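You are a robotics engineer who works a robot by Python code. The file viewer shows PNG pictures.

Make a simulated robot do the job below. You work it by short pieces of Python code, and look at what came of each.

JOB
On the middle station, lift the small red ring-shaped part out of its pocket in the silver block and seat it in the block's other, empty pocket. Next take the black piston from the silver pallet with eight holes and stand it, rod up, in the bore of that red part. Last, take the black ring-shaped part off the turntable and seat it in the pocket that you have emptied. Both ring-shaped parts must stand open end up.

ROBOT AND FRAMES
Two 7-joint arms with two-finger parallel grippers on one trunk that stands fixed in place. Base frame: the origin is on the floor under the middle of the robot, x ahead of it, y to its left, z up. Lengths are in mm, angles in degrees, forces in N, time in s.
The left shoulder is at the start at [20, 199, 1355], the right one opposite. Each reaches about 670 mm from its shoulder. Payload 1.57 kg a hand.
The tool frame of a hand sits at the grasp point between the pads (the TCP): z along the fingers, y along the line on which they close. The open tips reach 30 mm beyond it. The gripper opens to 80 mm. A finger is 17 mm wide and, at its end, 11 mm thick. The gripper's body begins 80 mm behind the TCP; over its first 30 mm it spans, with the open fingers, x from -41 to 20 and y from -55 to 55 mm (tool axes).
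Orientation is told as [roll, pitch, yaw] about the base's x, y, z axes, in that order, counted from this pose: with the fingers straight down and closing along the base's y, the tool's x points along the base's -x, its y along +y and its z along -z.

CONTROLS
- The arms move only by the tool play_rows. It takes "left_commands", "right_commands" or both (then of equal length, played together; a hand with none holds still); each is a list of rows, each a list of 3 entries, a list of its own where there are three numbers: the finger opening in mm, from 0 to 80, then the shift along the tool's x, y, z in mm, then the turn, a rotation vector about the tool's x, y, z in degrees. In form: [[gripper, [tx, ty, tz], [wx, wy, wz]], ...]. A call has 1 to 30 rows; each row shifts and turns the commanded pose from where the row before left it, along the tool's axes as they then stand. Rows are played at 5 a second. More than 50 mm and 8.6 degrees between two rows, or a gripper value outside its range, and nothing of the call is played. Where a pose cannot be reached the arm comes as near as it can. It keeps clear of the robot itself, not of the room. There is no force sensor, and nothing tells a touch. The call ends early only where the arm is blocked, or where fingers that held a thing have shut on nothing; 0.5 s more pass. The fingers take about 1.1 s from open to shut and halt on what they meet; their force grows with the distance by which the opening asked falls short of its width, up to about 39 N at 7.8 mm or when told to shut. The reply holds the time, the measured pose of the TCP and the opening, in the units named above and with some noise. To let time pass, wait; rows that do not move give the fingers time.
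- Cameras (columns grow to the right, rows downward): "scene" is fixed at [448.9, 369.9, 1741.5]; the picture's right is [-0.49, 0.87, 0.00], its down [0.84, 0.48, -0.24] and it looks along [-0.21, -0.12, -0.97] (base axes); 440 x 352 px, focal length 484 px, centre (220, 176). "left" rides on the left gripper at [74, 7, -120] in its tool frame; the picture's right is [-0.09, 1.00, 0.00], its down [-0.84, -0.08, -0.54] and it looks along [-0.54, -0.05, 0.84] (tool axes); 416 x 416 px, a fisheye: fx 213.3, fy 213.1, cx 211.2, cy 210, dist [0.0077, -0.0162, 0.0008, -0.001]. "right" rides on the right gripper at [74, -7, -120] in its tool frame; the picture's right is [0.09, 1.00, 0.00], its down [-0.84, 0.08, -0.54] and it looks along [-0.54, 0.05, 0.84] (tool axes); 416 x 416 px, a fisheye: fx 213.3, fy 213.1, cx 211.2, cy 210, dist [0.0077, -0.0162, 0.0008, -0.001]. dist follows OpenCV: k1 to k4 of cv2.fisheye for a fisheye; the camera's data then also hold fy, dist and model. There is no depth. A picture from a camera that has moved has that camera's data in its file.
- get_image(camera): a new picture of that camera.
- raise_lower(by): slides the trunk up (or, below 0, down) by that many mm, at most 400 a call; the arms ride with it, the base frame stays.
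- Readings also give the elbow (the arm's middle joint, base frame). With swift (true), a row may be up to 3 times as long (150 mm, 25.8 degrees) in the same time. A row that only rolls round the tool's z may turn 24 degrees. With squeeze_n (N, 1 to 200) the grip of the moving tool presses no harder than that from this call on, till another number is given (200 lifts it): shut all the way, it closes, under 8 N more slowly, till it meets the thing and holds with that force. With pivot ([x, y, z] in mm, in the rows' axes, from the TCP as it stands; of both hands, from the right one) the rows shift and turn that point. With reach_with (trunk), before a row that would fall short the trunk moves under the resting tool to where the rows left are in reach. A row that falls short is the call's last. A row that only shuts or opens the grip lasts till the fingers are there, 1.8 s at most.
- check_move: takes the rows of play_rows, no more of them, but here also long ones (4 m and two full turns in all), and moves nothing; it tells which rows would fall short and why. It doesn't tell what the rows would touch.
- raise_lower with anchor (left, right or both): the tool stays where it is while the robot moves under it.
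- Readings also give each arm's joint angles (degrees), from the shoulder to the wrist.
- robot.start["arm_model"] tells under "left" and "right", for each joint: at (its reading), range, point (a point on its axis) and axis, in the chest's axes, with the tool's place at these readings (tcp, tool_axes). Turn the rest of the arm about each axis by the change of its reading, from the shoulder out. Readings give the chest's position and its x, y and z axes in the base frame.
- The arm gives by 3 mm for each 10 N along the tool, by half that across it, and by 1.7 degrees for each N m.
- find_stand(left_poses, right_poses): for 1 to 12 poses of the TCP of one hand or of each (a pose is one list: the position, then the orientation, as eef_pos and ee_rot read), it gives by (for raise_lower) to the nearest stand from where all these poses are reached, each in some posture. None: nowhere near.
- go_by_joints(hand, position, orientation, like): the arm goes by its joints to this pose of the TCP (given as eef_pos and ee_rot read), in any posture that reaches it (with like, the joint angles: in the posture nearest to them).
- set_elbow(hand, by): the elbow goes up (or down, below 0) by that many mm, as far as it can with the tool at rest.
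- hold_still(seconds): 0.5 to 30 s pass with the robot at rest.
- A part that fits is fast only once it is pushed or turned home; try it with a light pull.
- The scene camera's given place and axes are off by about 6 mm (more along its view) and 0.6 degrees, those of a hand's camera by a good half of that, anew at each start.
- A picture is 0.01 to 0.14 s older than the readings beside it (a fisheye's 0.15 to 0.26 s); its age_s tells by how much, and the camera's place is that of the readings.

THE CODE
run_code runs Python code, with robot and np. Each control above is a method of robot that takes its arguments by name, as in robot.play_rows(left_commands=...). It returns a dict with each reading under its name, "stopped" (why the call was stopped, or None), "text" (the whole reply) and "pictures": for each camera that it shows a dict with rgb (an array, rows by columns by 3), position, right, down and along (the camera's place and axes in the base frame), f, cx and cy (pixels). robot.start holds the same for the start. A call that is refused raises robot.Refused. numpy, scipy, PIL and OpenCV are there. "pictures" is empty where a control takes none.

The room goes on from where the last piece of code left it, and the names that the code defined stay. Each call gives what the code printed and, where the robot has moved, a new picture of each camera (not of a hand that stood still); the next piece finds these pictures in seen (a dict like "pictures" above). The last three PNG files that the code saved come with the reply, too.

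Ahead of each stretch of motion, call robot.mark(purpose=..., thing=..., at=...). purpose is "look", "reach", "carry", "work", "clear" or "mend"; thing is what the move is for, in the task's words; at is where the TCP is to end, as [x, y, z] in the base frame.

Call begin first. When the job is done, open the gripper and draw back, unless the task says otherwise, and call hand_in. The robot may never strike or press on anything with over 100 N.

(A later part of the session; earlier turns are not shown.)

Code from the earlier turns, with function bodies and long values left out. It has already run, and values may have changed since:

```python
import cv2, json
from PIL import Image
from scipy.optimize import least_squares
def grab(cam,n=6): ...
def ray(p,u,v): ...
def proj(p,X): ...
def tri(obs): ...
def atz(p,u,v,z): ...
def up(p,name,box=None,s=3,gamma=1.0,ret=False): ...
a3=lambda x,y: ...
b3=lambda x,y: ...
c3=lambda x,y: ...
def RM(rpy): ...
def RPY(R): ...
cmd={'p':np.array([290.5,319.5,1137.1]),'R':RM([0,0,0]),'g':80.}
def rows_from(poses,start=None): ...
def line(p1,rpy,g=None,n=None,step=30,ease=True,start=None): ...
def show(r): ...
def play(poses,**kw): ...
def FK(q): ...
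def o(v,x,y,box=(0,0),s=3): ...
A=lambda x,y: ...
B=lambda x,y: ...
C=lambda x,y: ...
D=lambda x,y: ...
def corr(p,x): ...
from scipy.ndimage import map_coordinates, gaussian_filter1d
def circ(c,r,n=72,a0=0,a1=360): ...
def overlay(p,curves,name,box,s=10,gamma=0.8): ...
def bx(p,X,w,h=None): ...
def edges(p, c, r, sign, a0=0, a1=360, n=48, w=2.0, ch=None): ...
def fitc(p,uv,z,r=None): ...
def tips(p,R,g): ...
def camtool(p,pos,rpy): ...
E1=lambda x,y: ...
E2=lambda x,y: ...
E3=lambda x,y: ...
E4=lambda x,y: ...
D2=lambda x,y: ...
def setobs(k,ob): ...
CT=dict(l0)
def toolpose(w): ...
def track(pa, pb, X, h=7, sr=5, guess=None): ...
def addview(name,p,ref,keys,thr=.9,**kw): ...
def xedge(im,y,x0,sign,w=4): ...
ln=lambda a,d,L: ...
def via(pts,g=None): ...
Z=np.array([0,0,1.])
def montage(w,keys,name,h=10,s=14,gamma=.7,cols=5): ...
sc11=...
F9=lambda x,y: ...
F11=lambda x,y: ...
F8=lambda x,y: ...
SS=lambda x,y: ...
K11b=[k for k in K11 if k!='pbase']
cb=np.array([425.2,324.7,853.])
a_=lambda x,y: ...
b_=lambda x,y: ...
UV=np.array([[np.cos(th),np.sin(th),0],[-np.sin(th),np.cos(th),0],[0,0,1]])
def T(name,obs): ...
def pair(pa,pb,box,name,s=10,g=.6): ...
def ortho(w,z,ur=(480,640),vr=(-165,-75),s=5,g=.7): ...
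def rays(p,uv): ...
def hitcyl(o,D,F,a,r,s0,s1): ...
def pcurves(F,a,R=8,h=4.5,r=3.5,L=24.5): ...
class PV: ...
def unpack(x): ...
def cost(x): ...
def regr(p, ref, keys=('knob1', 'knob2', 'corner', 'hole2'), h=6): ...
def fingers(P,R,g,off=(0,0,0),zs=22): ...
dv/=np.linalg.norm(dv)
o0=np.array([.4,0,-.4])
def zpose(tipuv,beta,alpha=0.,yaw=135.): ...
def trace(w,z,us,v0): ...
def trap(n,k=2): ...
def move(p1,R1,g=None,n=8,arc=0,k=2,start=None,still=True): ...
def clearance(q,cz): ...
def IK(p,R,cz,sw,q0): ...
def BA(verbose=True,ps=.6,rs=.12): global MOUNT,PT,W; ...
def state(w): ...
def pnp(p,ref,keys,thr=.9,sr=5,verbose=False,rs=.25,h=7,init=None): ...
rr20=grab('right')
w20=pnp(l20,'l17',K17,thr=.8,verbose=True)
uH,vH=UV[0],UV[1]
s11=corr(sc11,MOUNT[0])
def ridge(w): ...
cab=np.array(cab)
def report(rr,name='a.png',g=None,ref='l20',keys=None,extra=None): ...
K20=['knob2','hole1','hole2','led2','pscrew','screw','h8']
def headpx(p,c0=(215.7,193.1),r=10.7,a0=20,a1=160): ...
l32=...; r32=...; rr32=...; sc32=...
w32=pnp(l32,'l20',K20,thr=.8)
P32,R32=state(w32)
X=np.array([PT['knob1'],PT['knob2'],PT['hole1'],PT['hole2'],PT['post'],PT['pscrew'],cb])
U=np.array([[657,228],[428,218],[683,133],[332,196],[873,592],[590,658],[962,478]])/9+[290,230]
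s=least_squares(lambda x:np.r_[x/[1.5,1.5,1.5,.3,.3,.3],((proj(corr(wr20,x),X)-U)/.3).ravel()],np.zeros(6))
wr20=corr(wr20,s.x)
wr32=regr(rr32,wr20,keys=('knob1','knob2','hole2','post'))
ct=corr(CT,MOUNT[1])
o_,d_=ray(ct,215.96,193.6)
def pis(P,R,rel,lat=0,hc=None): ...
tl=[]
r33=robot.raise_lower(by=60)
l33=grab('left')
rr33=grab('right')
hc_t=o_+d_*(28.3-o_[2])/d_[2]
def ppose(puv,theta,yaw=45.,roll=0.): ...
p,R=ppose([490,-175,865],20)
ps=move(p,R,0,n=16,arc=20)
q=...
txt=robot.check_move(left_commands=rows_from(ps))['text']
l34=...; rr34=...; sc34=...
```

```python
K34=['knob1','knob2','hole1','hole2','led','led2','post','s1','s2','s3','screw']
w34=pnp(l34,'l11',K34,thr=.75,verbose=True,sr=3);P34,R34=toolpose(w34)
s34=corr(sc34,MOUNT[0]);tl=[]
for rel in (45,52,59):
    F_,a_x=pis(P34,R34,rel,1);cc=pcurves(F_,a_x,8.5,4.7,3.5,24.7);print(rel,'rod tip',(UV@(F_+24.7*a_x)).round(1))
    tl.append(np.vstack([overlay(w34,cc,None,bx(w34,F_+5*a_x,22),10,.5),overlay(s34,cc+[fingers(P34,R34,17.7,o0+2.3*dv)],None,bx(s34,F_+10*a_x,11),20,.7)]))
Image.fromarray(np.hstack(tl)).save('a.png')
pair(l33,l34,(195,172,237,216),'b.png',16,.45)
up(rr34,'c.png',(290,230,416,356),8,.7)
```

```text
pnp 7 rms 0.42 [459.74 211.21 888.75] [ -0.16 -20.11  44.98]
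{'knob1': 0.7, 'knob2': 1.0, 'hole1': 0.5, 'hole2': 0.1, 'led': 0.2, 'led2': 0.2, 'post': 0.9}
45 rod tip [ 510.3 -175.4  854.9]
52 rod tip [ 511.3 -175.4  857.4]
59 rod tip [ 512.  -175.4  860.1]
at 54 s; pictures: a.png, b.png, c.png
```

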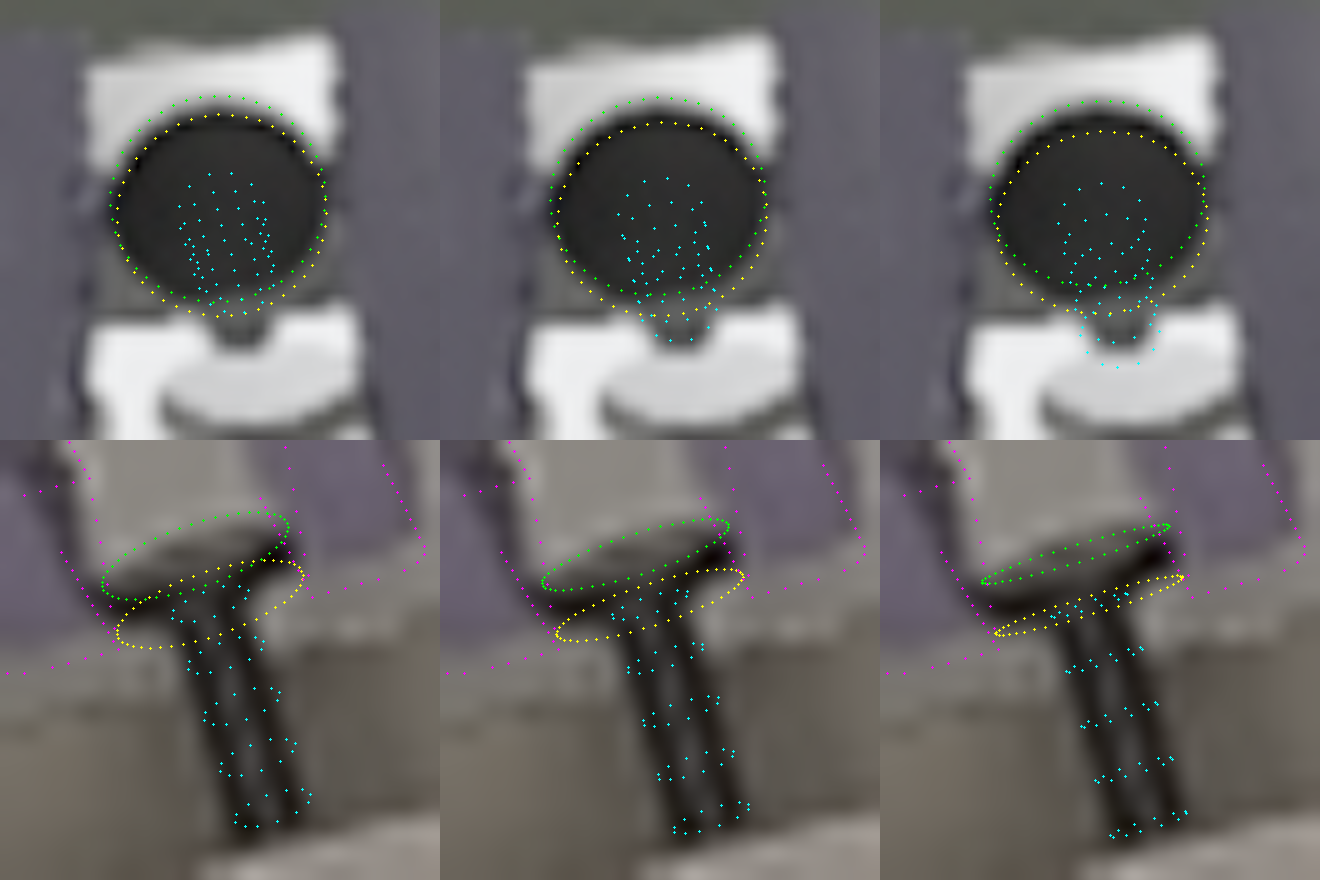

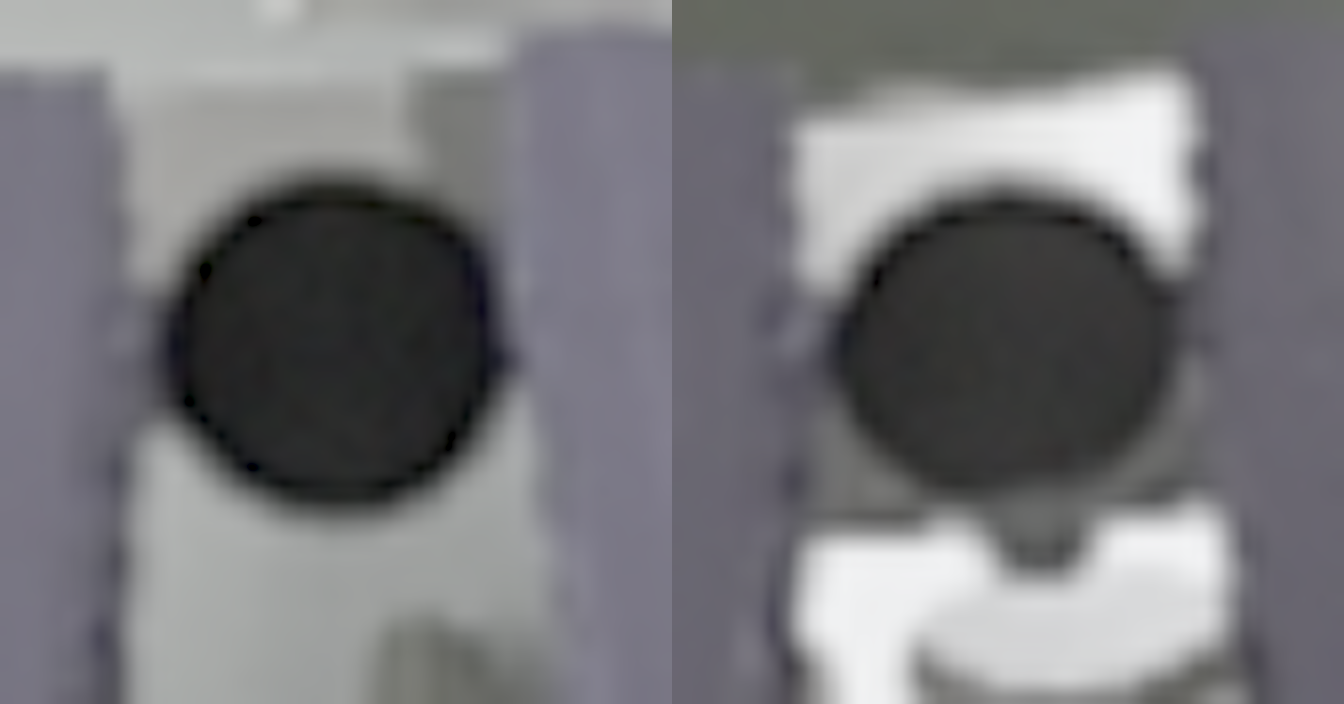

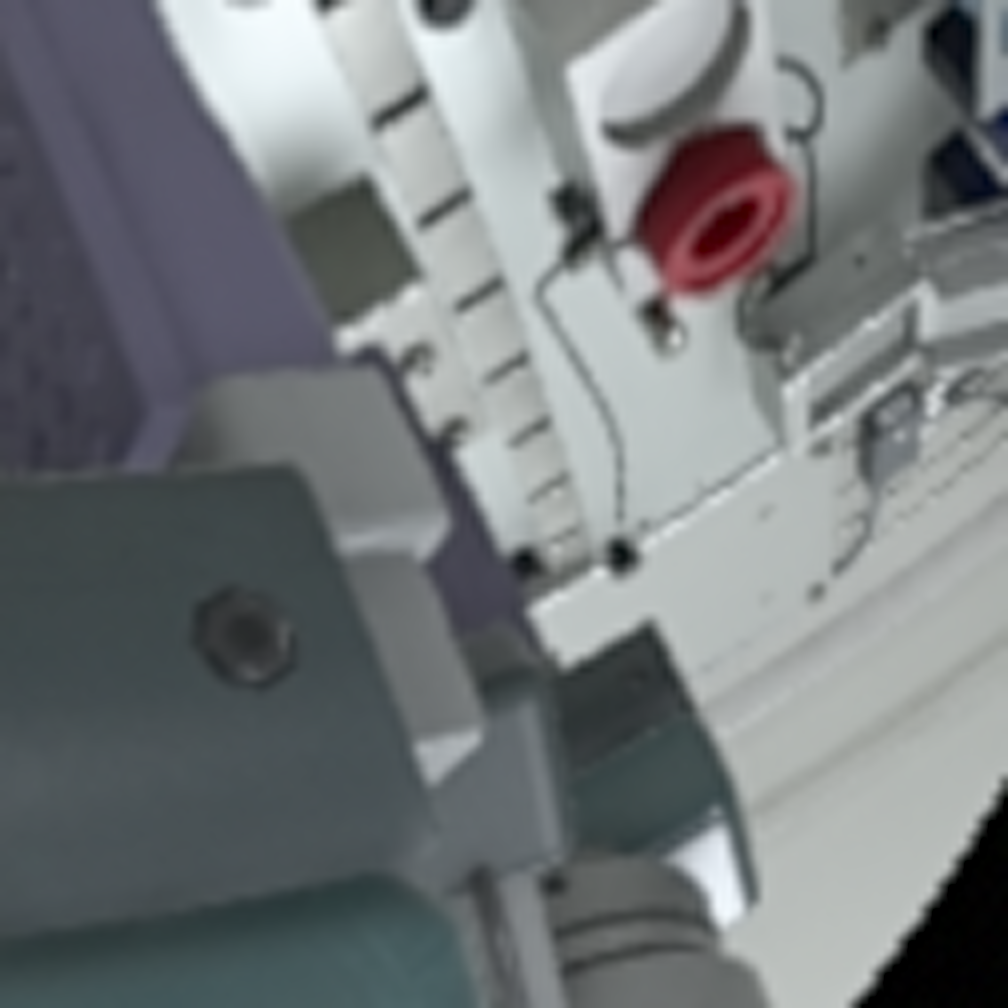

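```python
path=[(487.5,861,18),(485.5,855,15.5),(485,850,13),(485,846,11),(485,842,9),(485,838.5,7.5),(485,836,6.5),(485,836,6.5),(485,836,6.5)]
ps=[(*ppose([u,-174.5,z],t),0) for u,z,t in path]
txt=robot.check_move(left_commands=rows_from(ps+[(*ppose([485,-174.5,818],3),0)]))['text'];print(txt)
robot.mark(purpose='mend',thing='black piston',at=list(ps[-1][0]))
r35=play(ps)
def look2(rels,keys=K34,ref='l11',lat=1):
    l=grab('left');sc=grab('scene');w=pnp(l,ref,keys,thr=.75,sr=3);P,R=toolpose(w);print('pivot',(UV@(P+R@hc_t)).round(1))
    s_=corr(sc,MOUNT[0]);tl=[]
    for rel in list(rels)+[None]:
        F_,a_x=pis(P,R,rel or rels[0],lat);cc=pcurves(F_+.5*a_x,a_x,8.7,3.7,3.3,24.5) if rel else []
        tl.append(np.vstack([overlay(w,cc,None,(193,170,239,240),10,.45),overlay(s_,cc,None,bx(s_,P+R@hc_t,10),23,.7)]))
    Image.fromarray(np.hstack(tl)).save('a.png');return w,s_
w35,s35=look2((115,125))
```

```text
every row is in reach
{'stopped': None, 'clock': 55.6, 'left_eef_pos': [458.7, 212.9, 863.9], 'left_ee_rot': [0.0, -6.6, 44.8], 'left_finger_gap': 17.7, 'left_joint angles': [75.0, 26.3, -81.9, 56.5, 71.6, -82.2, 75.6], 'left_elbow': [238.3, 281.8, 1102.7], 'chest position': [0.0, -0.2, 1157.9]}
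cmd [459.74 212.89 863.41] [ 0.  -6.5 45. ] 0
pnp 8 rms 0.3 [459.33 211.82 862.8 ] [ 0.04 -6.83 44.92]
pivot [ 484.1 -175.   835.4]
at 56 s; pictures: scene, left, a.png
```

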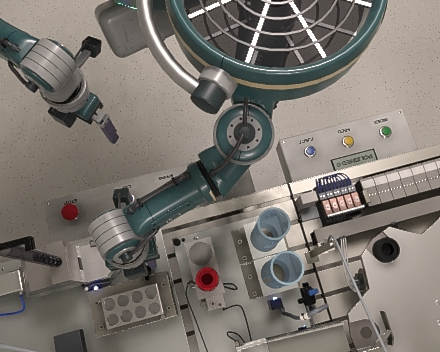

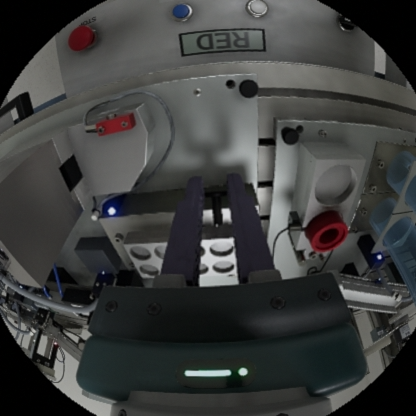

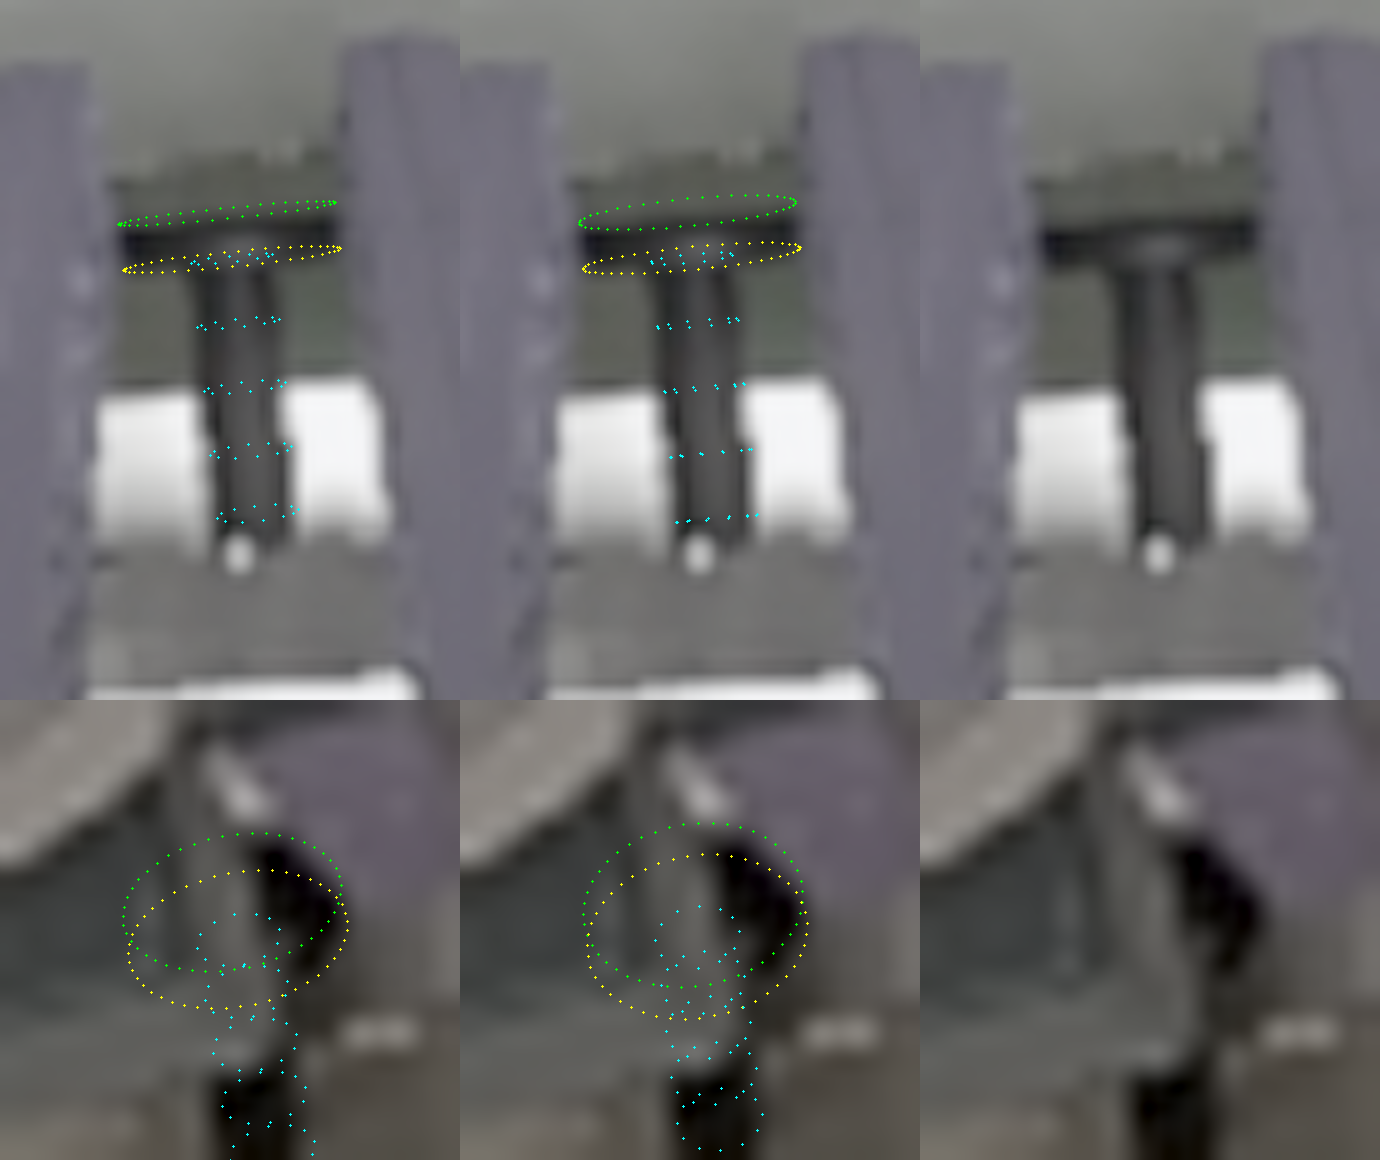

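```python
path=[(485.4,833.5,6),(485.8,830,5),(486.2,826,4),(486.5,822,3),(486.8,819,2.3),(487,817.5,2),(487,817.5,2),(487,817.5,2)]
ps=[(*ppose([u,-174.5,z],t),0) for u,z,t in path]
txt=robot.check_move(left_commands=rows_from(ps))['text'];print(txt)
q,c_=IK(*ps[-1][:2],1158,-10,np.array(r35['left_joint angles']));print(c_,clearance(q,1158))
if txt.startswith('every') and c_<.5:
    robot.mark(purpose='mend',thing='black piston',at=list(ps[-1][0]))
    r36=play(ps)
    w36,s36=look2((153,163))
```

```text
every row is in reach
1.7410562541217768e-26 {'fore': np.float64(112.1), 'hand': np.float64(200.0), 'ext': np.float64(449.6), 'swivel': np.float64(-10.0), 'W': array([ 458.,  211., 1055.])}
{'stopped': None, 'clock': 57.5, 'left_eef_pos': [461.3, 215.1, 845.0], 'left_ee_rot': [0.0, -2.4, 44.9], 'left_finger_gap': 17.7, 'left_joint angles': [73.5, 21.5, -80.1, 42.7, 74.6, -80.3, 66.1], 'left_elbow': [240.6, 263.0, 1090.3], 'chest position': [0.0, -0.2, 1157.9]}
cmd [462.69 215.84 845.57] [ 0. -2. 45.] 0
pnp 7 rms 0.25 [462.72 214.85 844.01] [ 0.13 -2.31 44.89]
pivot [ 486.5 -175.2  816. ]
at 58 s; pictures: scene, left, a.png
```

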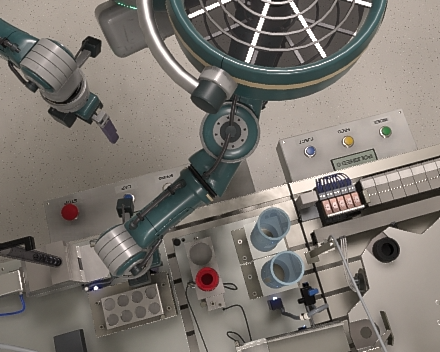

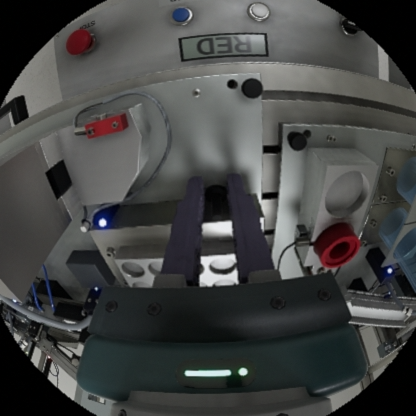

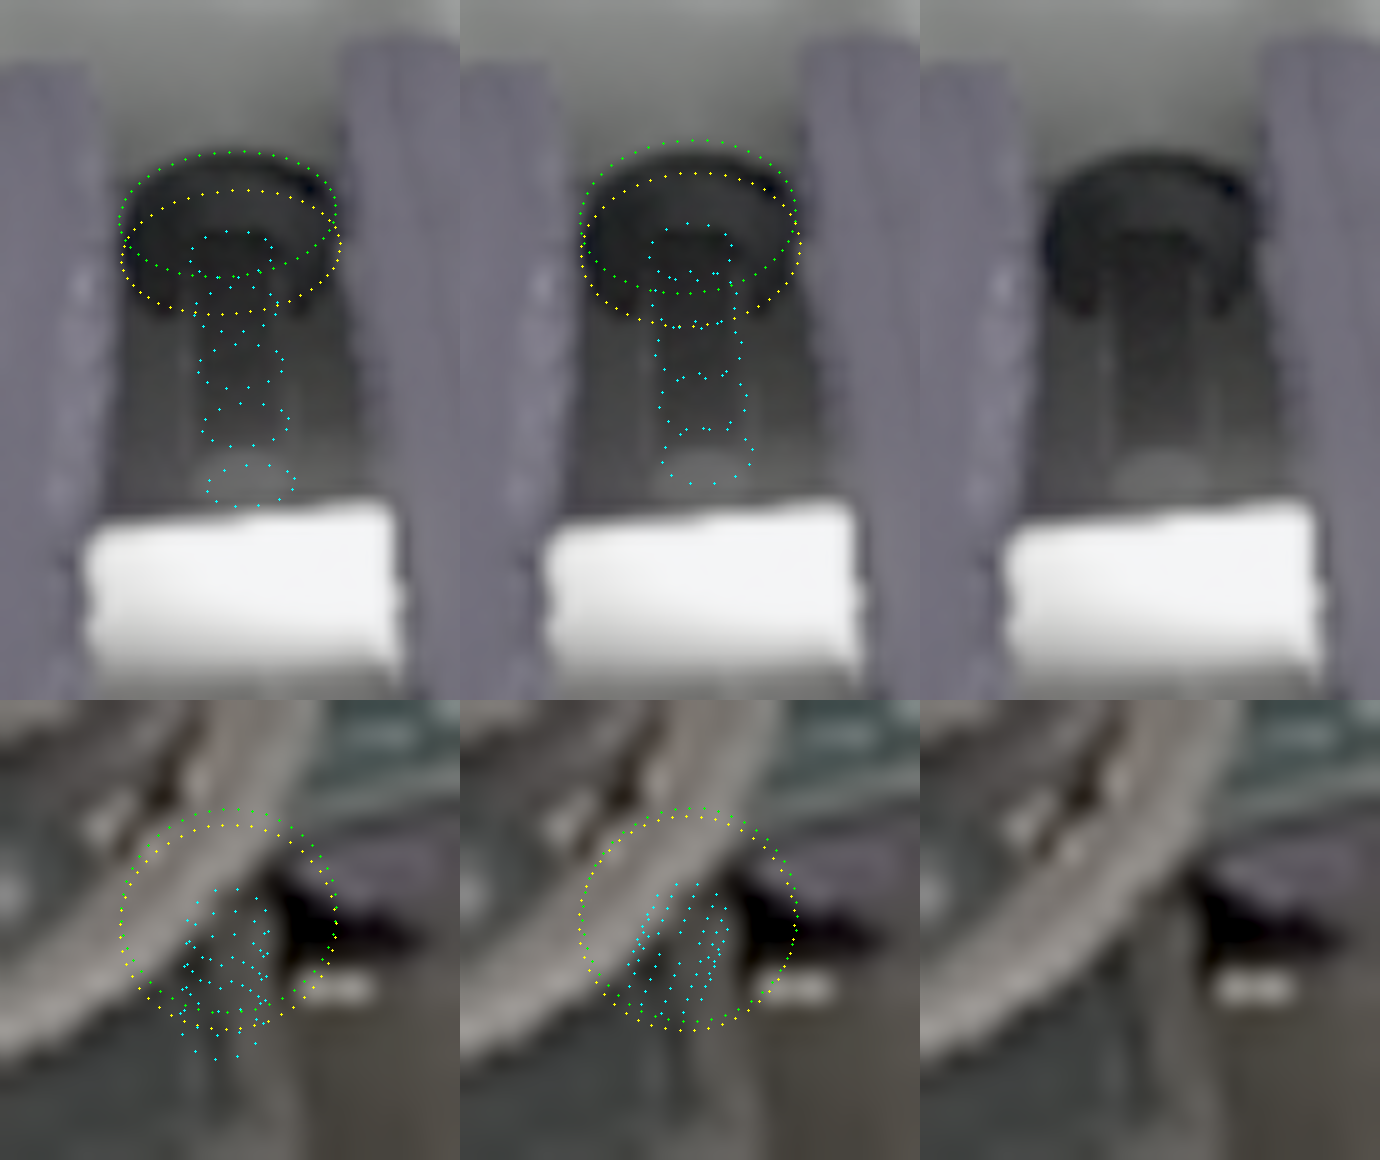

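```python
cbuv=UV@cb;print(cbuv)
path=[(484,-174.5,819,4),(480,-174.5,826,8),(479,-174,840,12.5),(480,-171,857,16.5),(484,-162,872,19.5),(493,-143,882,21),(505,-119,886,21),(517,-96,885,21),(526,-79,880,21),(530,-72,875,21),(530.3,-71.1,872,21),(530.3,-71.1,872,21),(530.3,-71.1,872,21)]
ps=[(*ppose(x[:3],x[3]),0) for x in path]
for sw in (-80,-50,-20,0):
    q,c_=IK(*ppose([530.3,-71.1,863],21),1158,sw,np.array([56,51,-52,93,51,-94,70.]));print(round(c_,2),{k:float(v) for k,v in clearance(q,1158).items() if k!='W'})
txt=robot.check_move(left_commands=rows_from(ps))['text'];print(txt)
if txt.startswith('every'):
    robot.mark(purpose='carry',thing='black piston',at=list(ps[-1][0]))
    r37=play(ps)
    K8c=['knob1','knob2','hole1','s1','s2','s3','s4','led','led2','pscrew','h8']
    w37,s37=look2((156,162),K8c,'l8')
    rr37=grab('right');up(rr37,'c.png',(355,235,416,300),16,.7);up(w37,'b.png',(175,125,255,230),11,.5)
```

```text
[530.25937521 -71.06423151 853.        ]
0.0 {'fore': 98.2, 'hand': 96.5, 'ext': 354.3, 'swivel': -80.0}
0.0 {'fore': 69.5, 'hand': 96.5, 'ext': 354.3, 'swivel': -50.0}
0.0 {'fore': 73.3, 'hand': 96.5, 'ext': 354.3, 'swivel': -20.0}
0.0 {'fore': 94.9, 'hand': 96.5, 'ext': 354.3, 'swivel': -0.0}
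every row is in reach
{'stopped': None, 'clock': 60.2, 'left_eef_pos': [412.4, 313.2, 896.3], 'left_ee_rot': [-0.3, -21.0, 45.1], 'left_finger_gap': 17.7, 'left_joint angles': [76.3, 55.1, -85.7, 94.5, 60.7, -82.0, 87.2], 'left_elbow': [171.9, 381.9, 1120.6], 'chest position': [0.3, -0.3, 1156.6]}
cmd [414.01 313.39 896.19] [  0. -21.  45.] 0
pnp 11 rms 0.22 [413.1  312.47 895.64] [ -0.29 -20.93  44.94]
pivot [529.  -71.3 871.4]
at 60 s; pictures: scene, left, a.png, c.png, b.png
```

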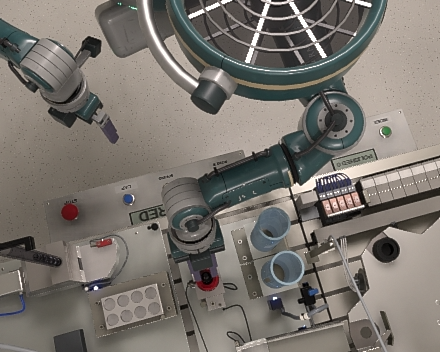

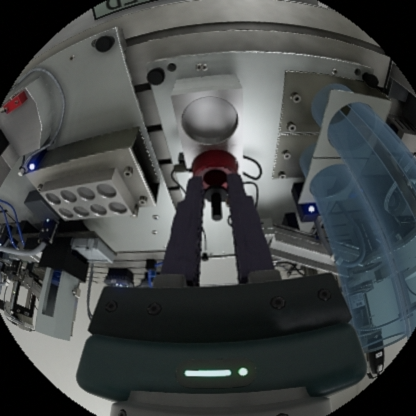

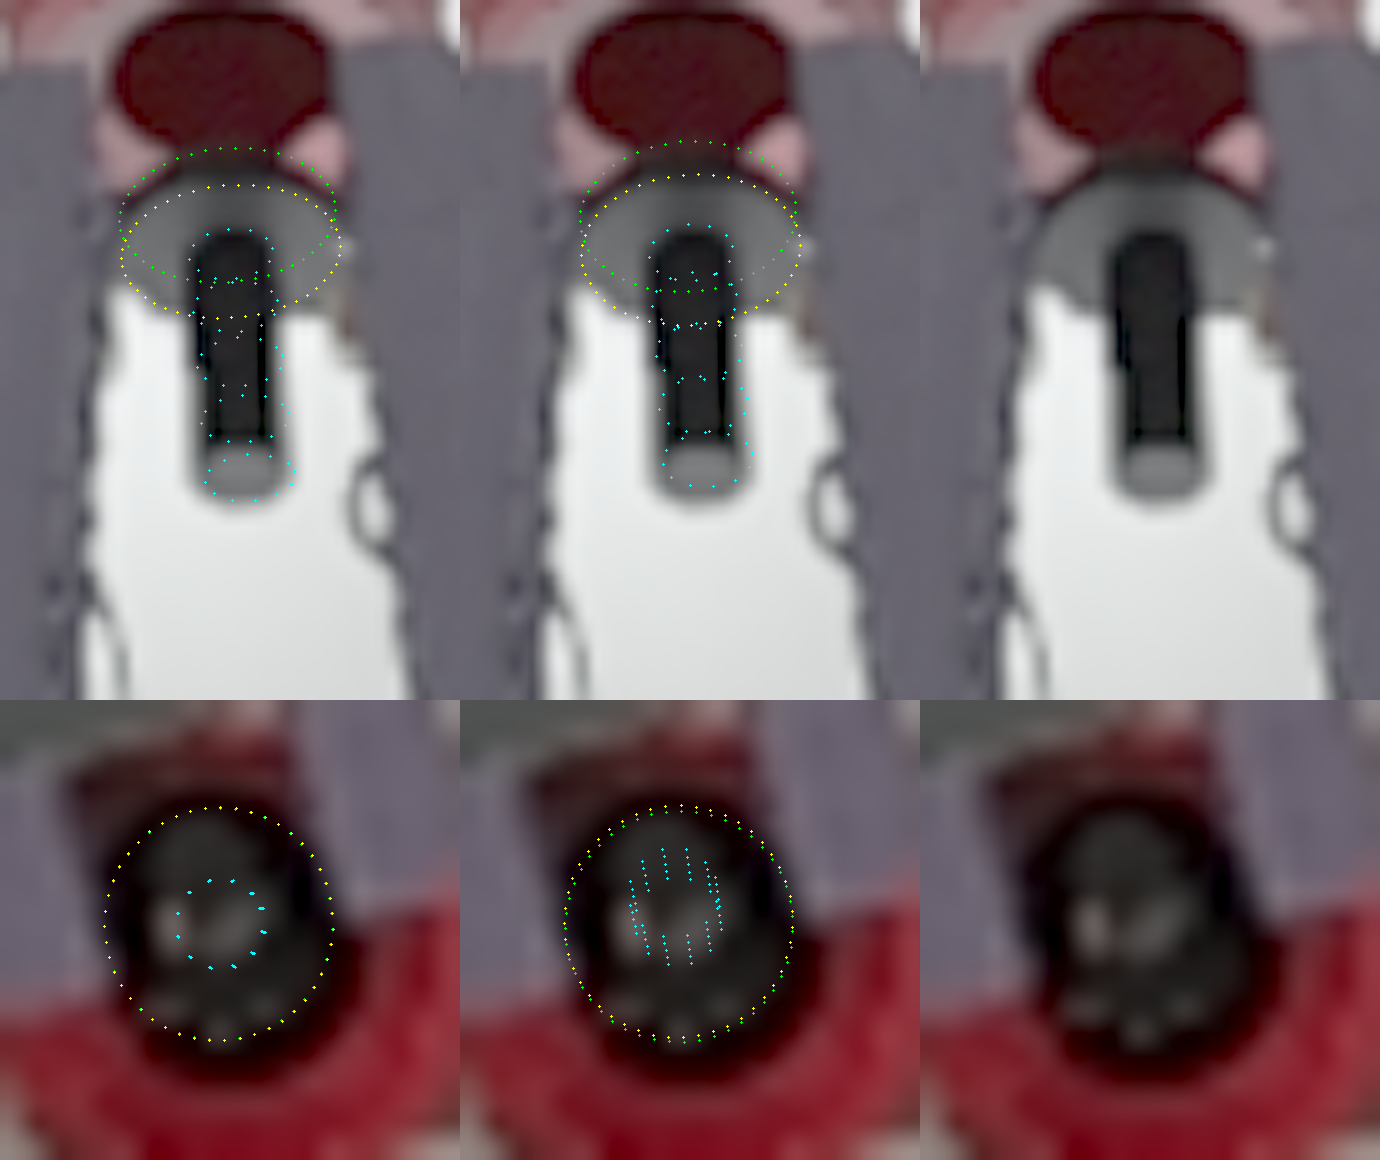

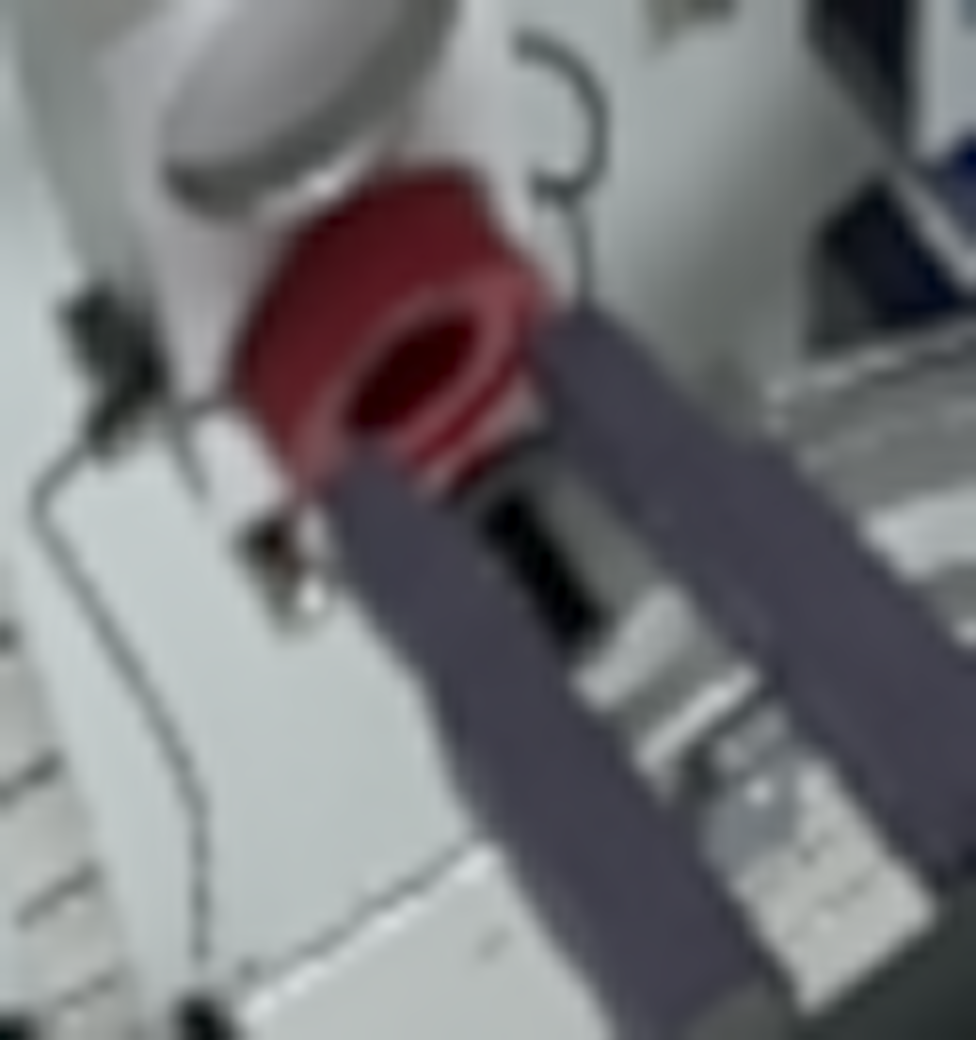

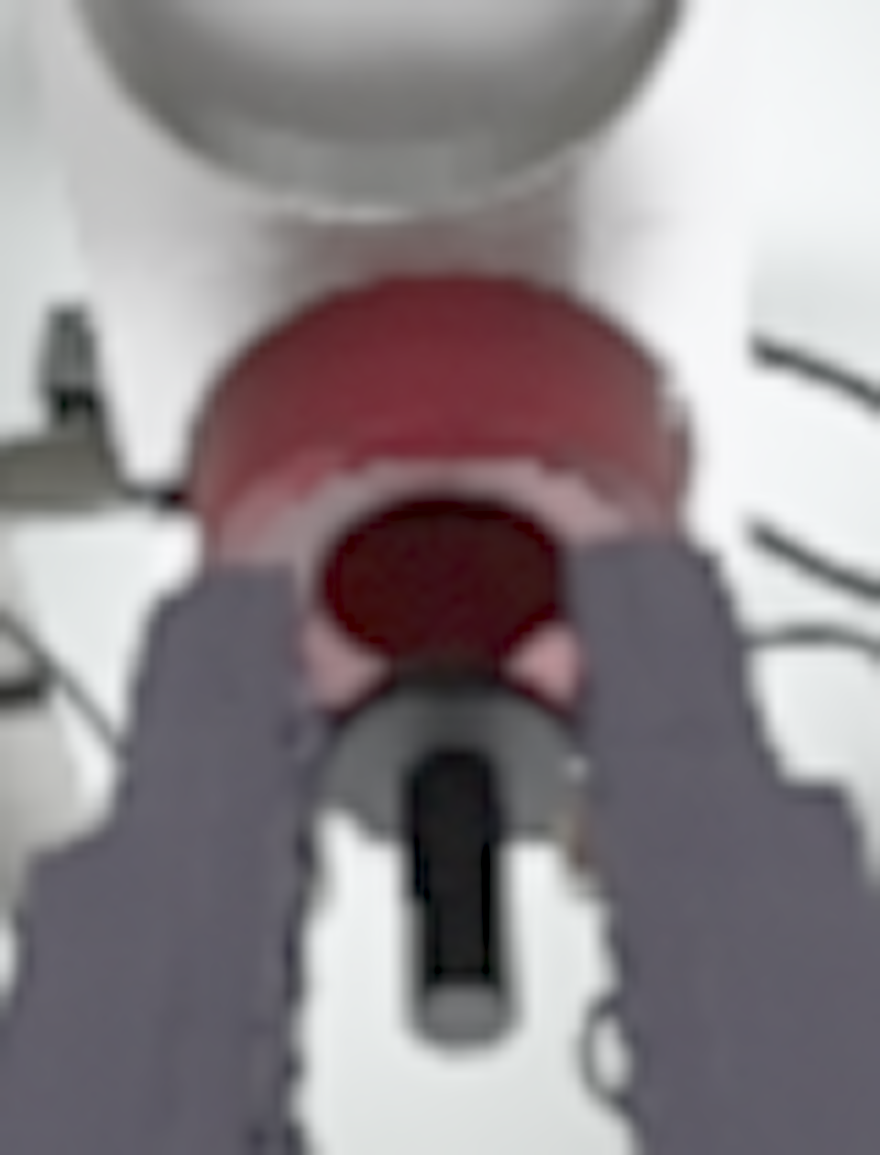

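```python
class PV2(PV):
    def __init__(s,w,bg,box,blur,mask=None):
        PV.__init__(s,w,bg,box,blur);s.tp=np.full_like(s.tp,np.inf)
def prof(w,p0,d,z,L=16,wd=1.5,ch=[1/3]*3):
    t=np.arange(-L,L,.1);n=np.array([-d[1],d[0]]);out=0
    for k in np.linspace(-wd,wd,5):
        P=np.array(p0)+t[:,None]*np.array(d)+k*n;q=proj(w,np.c_[P,np.full(len(t),z)]@UV);out=out+map_coordinates(w['rgb']@np.array(ch),[q[:,1]-.5,q[:,0]-.5],order=3)/5
    return t,out
P37,R37=toolpose(w37);pv37=UV@(P37+R37@hc_t);pv34=UV@(P34+R34@hc_t);print(pv34,pv37)
print('bore left',UV[:2,:2]@fitc(w37,edges(w37,cb,10.4,1,190,350,ch=[1,0,0]),853,10.4)[0])
for nm,s_ in [('s34',s34),('s36',s36)]:
    f=fitc(s_,edges(s_,cb,10.4,1,ch=[1,0,0]),853);print(nm,UV[:2,:2]@f[0][:2],f)
f=fitc(s37,edges(s37,cb,10.4,1,0,90,ch=[1,0,0]),853,10.3);print('s37',UV[:2,:2]@f[0])
def og(w,z,c,h=16,s=14,g=.55):
    im=ortho(w,z,(int(c[0]-h),int(c[0]+h)),(int(c[1]-h),int(c[1]+h)),s,g)
    cv2.drawMarker(im,(int((c[1]-int(c[1]-h))*s),int((c[0]-int(c[0]-h))*s)),(255,255,0),cv2.MARKER_CROSS,12,1)
    for a in np.radians(np.arange(0,360,15)): cv2.circle(im,(int((c[1]-int(c[1]-h)+9*np.cos(a))*s),int((c[0]-int(c[0]-h)+9*np.sin(a))*s)),1,(255,255,0),-1)
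    return im[:2*h*s,:2*h*s]
sc37=grab('scene',16);s37=corr(sc37,MOUNT[0])
Image.fromarray(np.hstack([og(s34,pv34[2],pv34),og(s37,pv37[2]+1.5,pv37),og(w37,pv37[2]+1.5,pv37)])).save('a.png')
```

```text
[ 490.00568394 -175.77670389  864.31362847] [528.97150315 -71.26235688 871.42581001]
bore left [530.11088279 -70.95816549]
s34 [530.85334491 -71.06423151] (array([425.62, 325.12,  10.28]), 0.19, 48)
s36 [530.83920277 -71.06423151] (array([425.61, 325.11,  10.3 ]), 0.17, 48)
s37 [530.47150725 -70.9793787 ]
at 60 s; pictures: a.png
```

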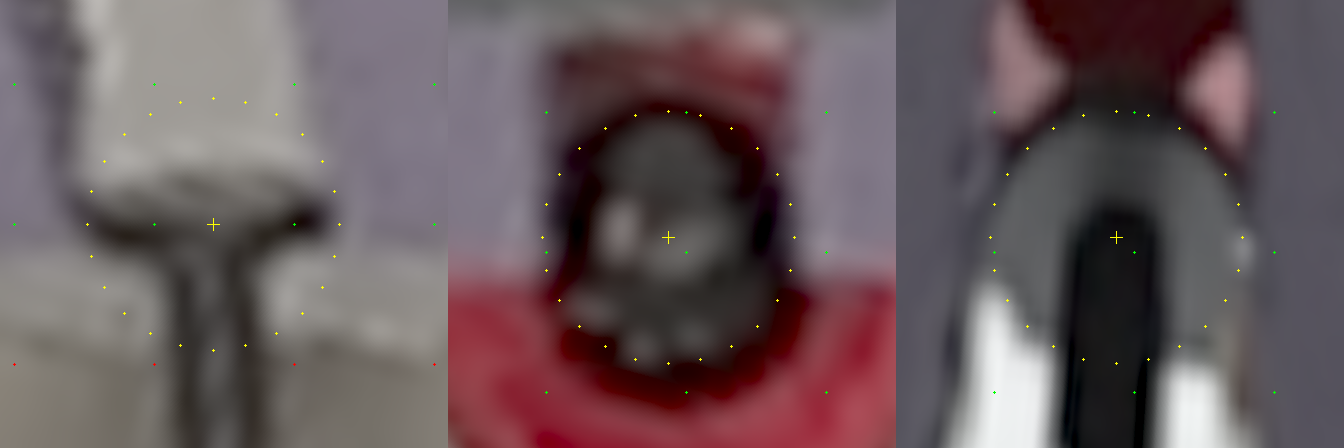

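```python
b=cmd['p']+1.6*uH+0.25*vH
robot.mark(purpose='carry',thing='black piston',at=list(b-6*Z))
r38=play(via([b-2*Z,b-4.5*Z,b-6*Z,b-6*Z,b-6*Z]))
def align():
    l=grab('left',8);s_=corr(grab('scene',12),MOUNT[0]);w=pnp(l,'l8',K8c,thr=.75,sr=3);P,R=toolpose(w);pv_=UV@(P+R@hc_t);print('pivot',pv_.round(2))
    print('bore left',UV[:2,:2]@fitc(w,edges(w,cb,10.4,1,185,265,ch=[1,0,0]),853,10.4)[0])
    a=og(s_,pv_[2]+1.5,pv_);b_i=og(s_,853,[530.6,-71.0]);c_i=og(w,pv_[2]+1.5,pv_)
    Image.fromarray(np.hstack([a,b_i,c_i])).save('a.png');up(w,'b.png',(180,145,250,230),12,.5);return w,pv_
w38,pv38=align()
```

```text
{'stopped': None, 'clock': 61.3, 'left_eef_pos': [414.2, 314.2, 889.6], 'left_ee_rot': [-0.2, -20.9, 44.9], 'left_finger_gap': 17.7, 'left_joint angles': [75.4, 54.7, -85.9, 93.4, 60.1, -80.9, 87.0], 'left_elbow': [177.1, 376.2, 1118.7], 'chest position': [0.3, -0.3, 1156.6]}
cmd [414.97 314.7  890.19] [  0. -21.  45.] 0
pnp 11 rms 0.19 [414.36 313.87 888.6 ] [ -0.18 -20.89  44.94]
pivot [530.84 -71.12 864.37]
bore left [528.59060321 -69.80558144]
at 61 s; pictures: scene, left, a.png, b.png
```

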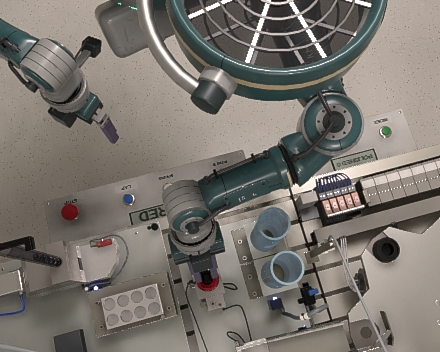

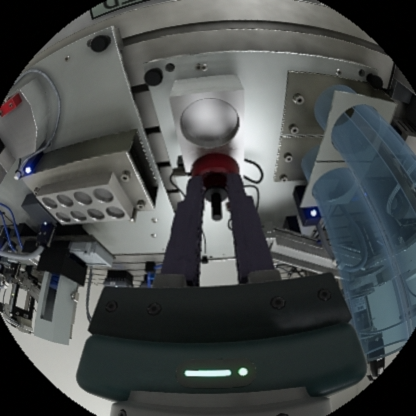

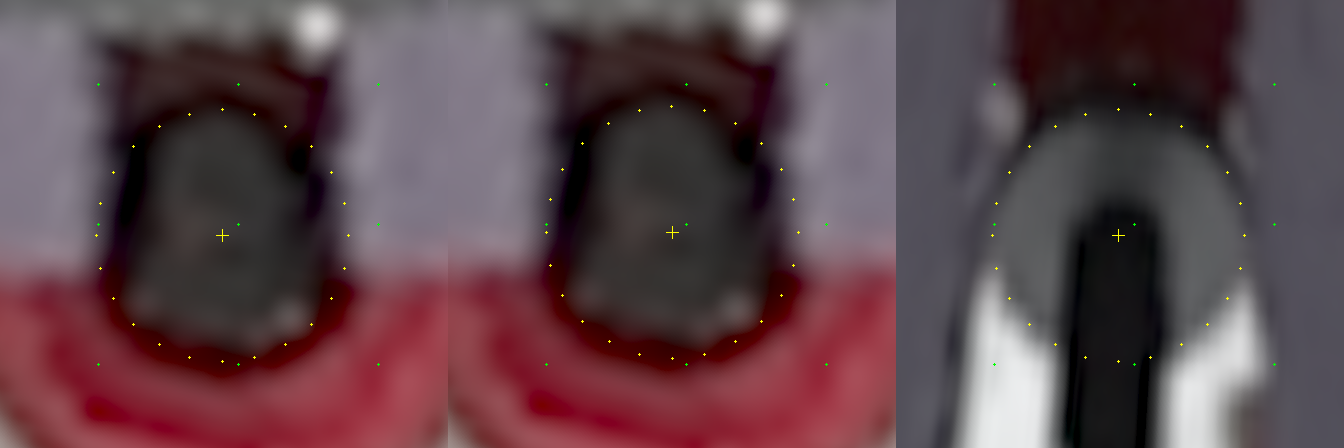

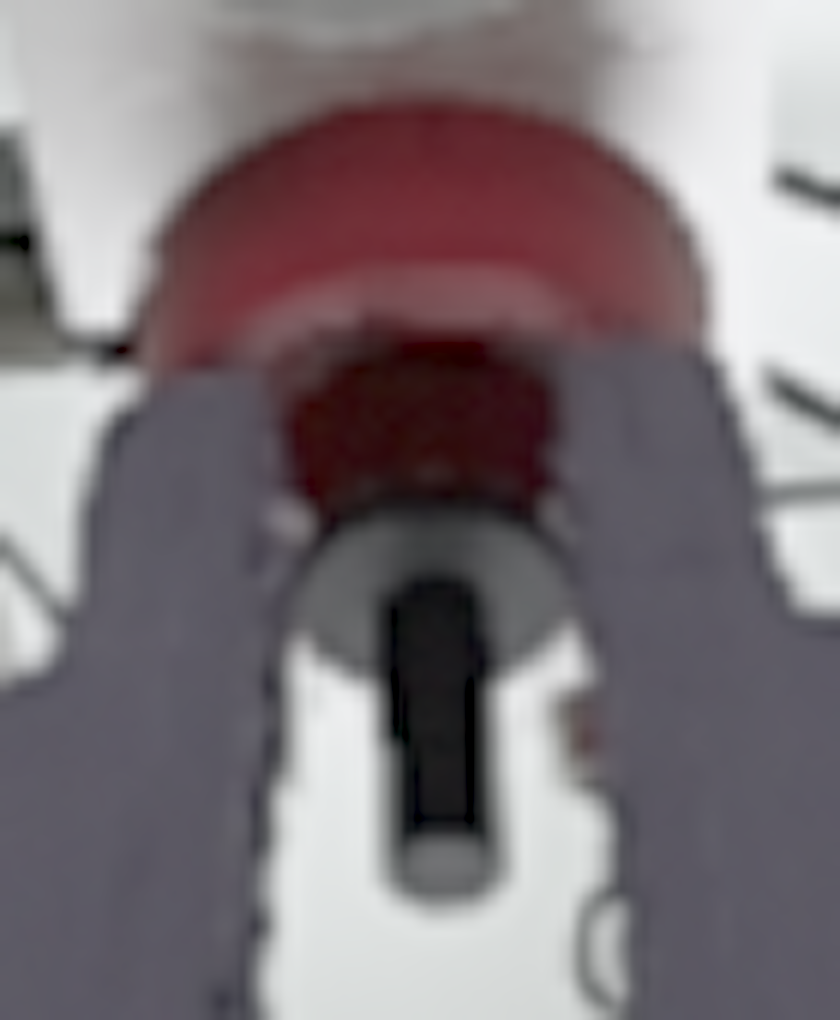

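```python
robot.mark(purpose='clear',thing='black piston',at=list(cmd['p']))
r39=play(via([cmd['p']]*2,26))
l39=grab('left');sc39=grab('scene');rr39=grab('right')
up(l39,'b.png',(180,145,250,230),12,.45);up(sc39,'a.png',(187,258,227,298),22,.55);up(rr39,'c.png',(355,235,416,300),16,.6)
```

```text
{'stopped': None, 'clock': 62.3, 'left_eef_pos': [414.2, 314.2, 889.7], 'left_ee_rot': [-0.2, -20.8, 45.1], 'left_finger_gap': 25.6, 'left_joint angles': [75.4, 54.7, -85.9, 93.4, 60.1, -80.9, 87.0], 'left_elbow': [177.1, 376.2, 1118.7], 'chest position': [0.3, -0.3, 1156.6]}
cmd [414.97 314.7  890.19] [  0. -21.  45.] 26
at 62 s; pictures: scene, left, b.png, a.png, c.png
```

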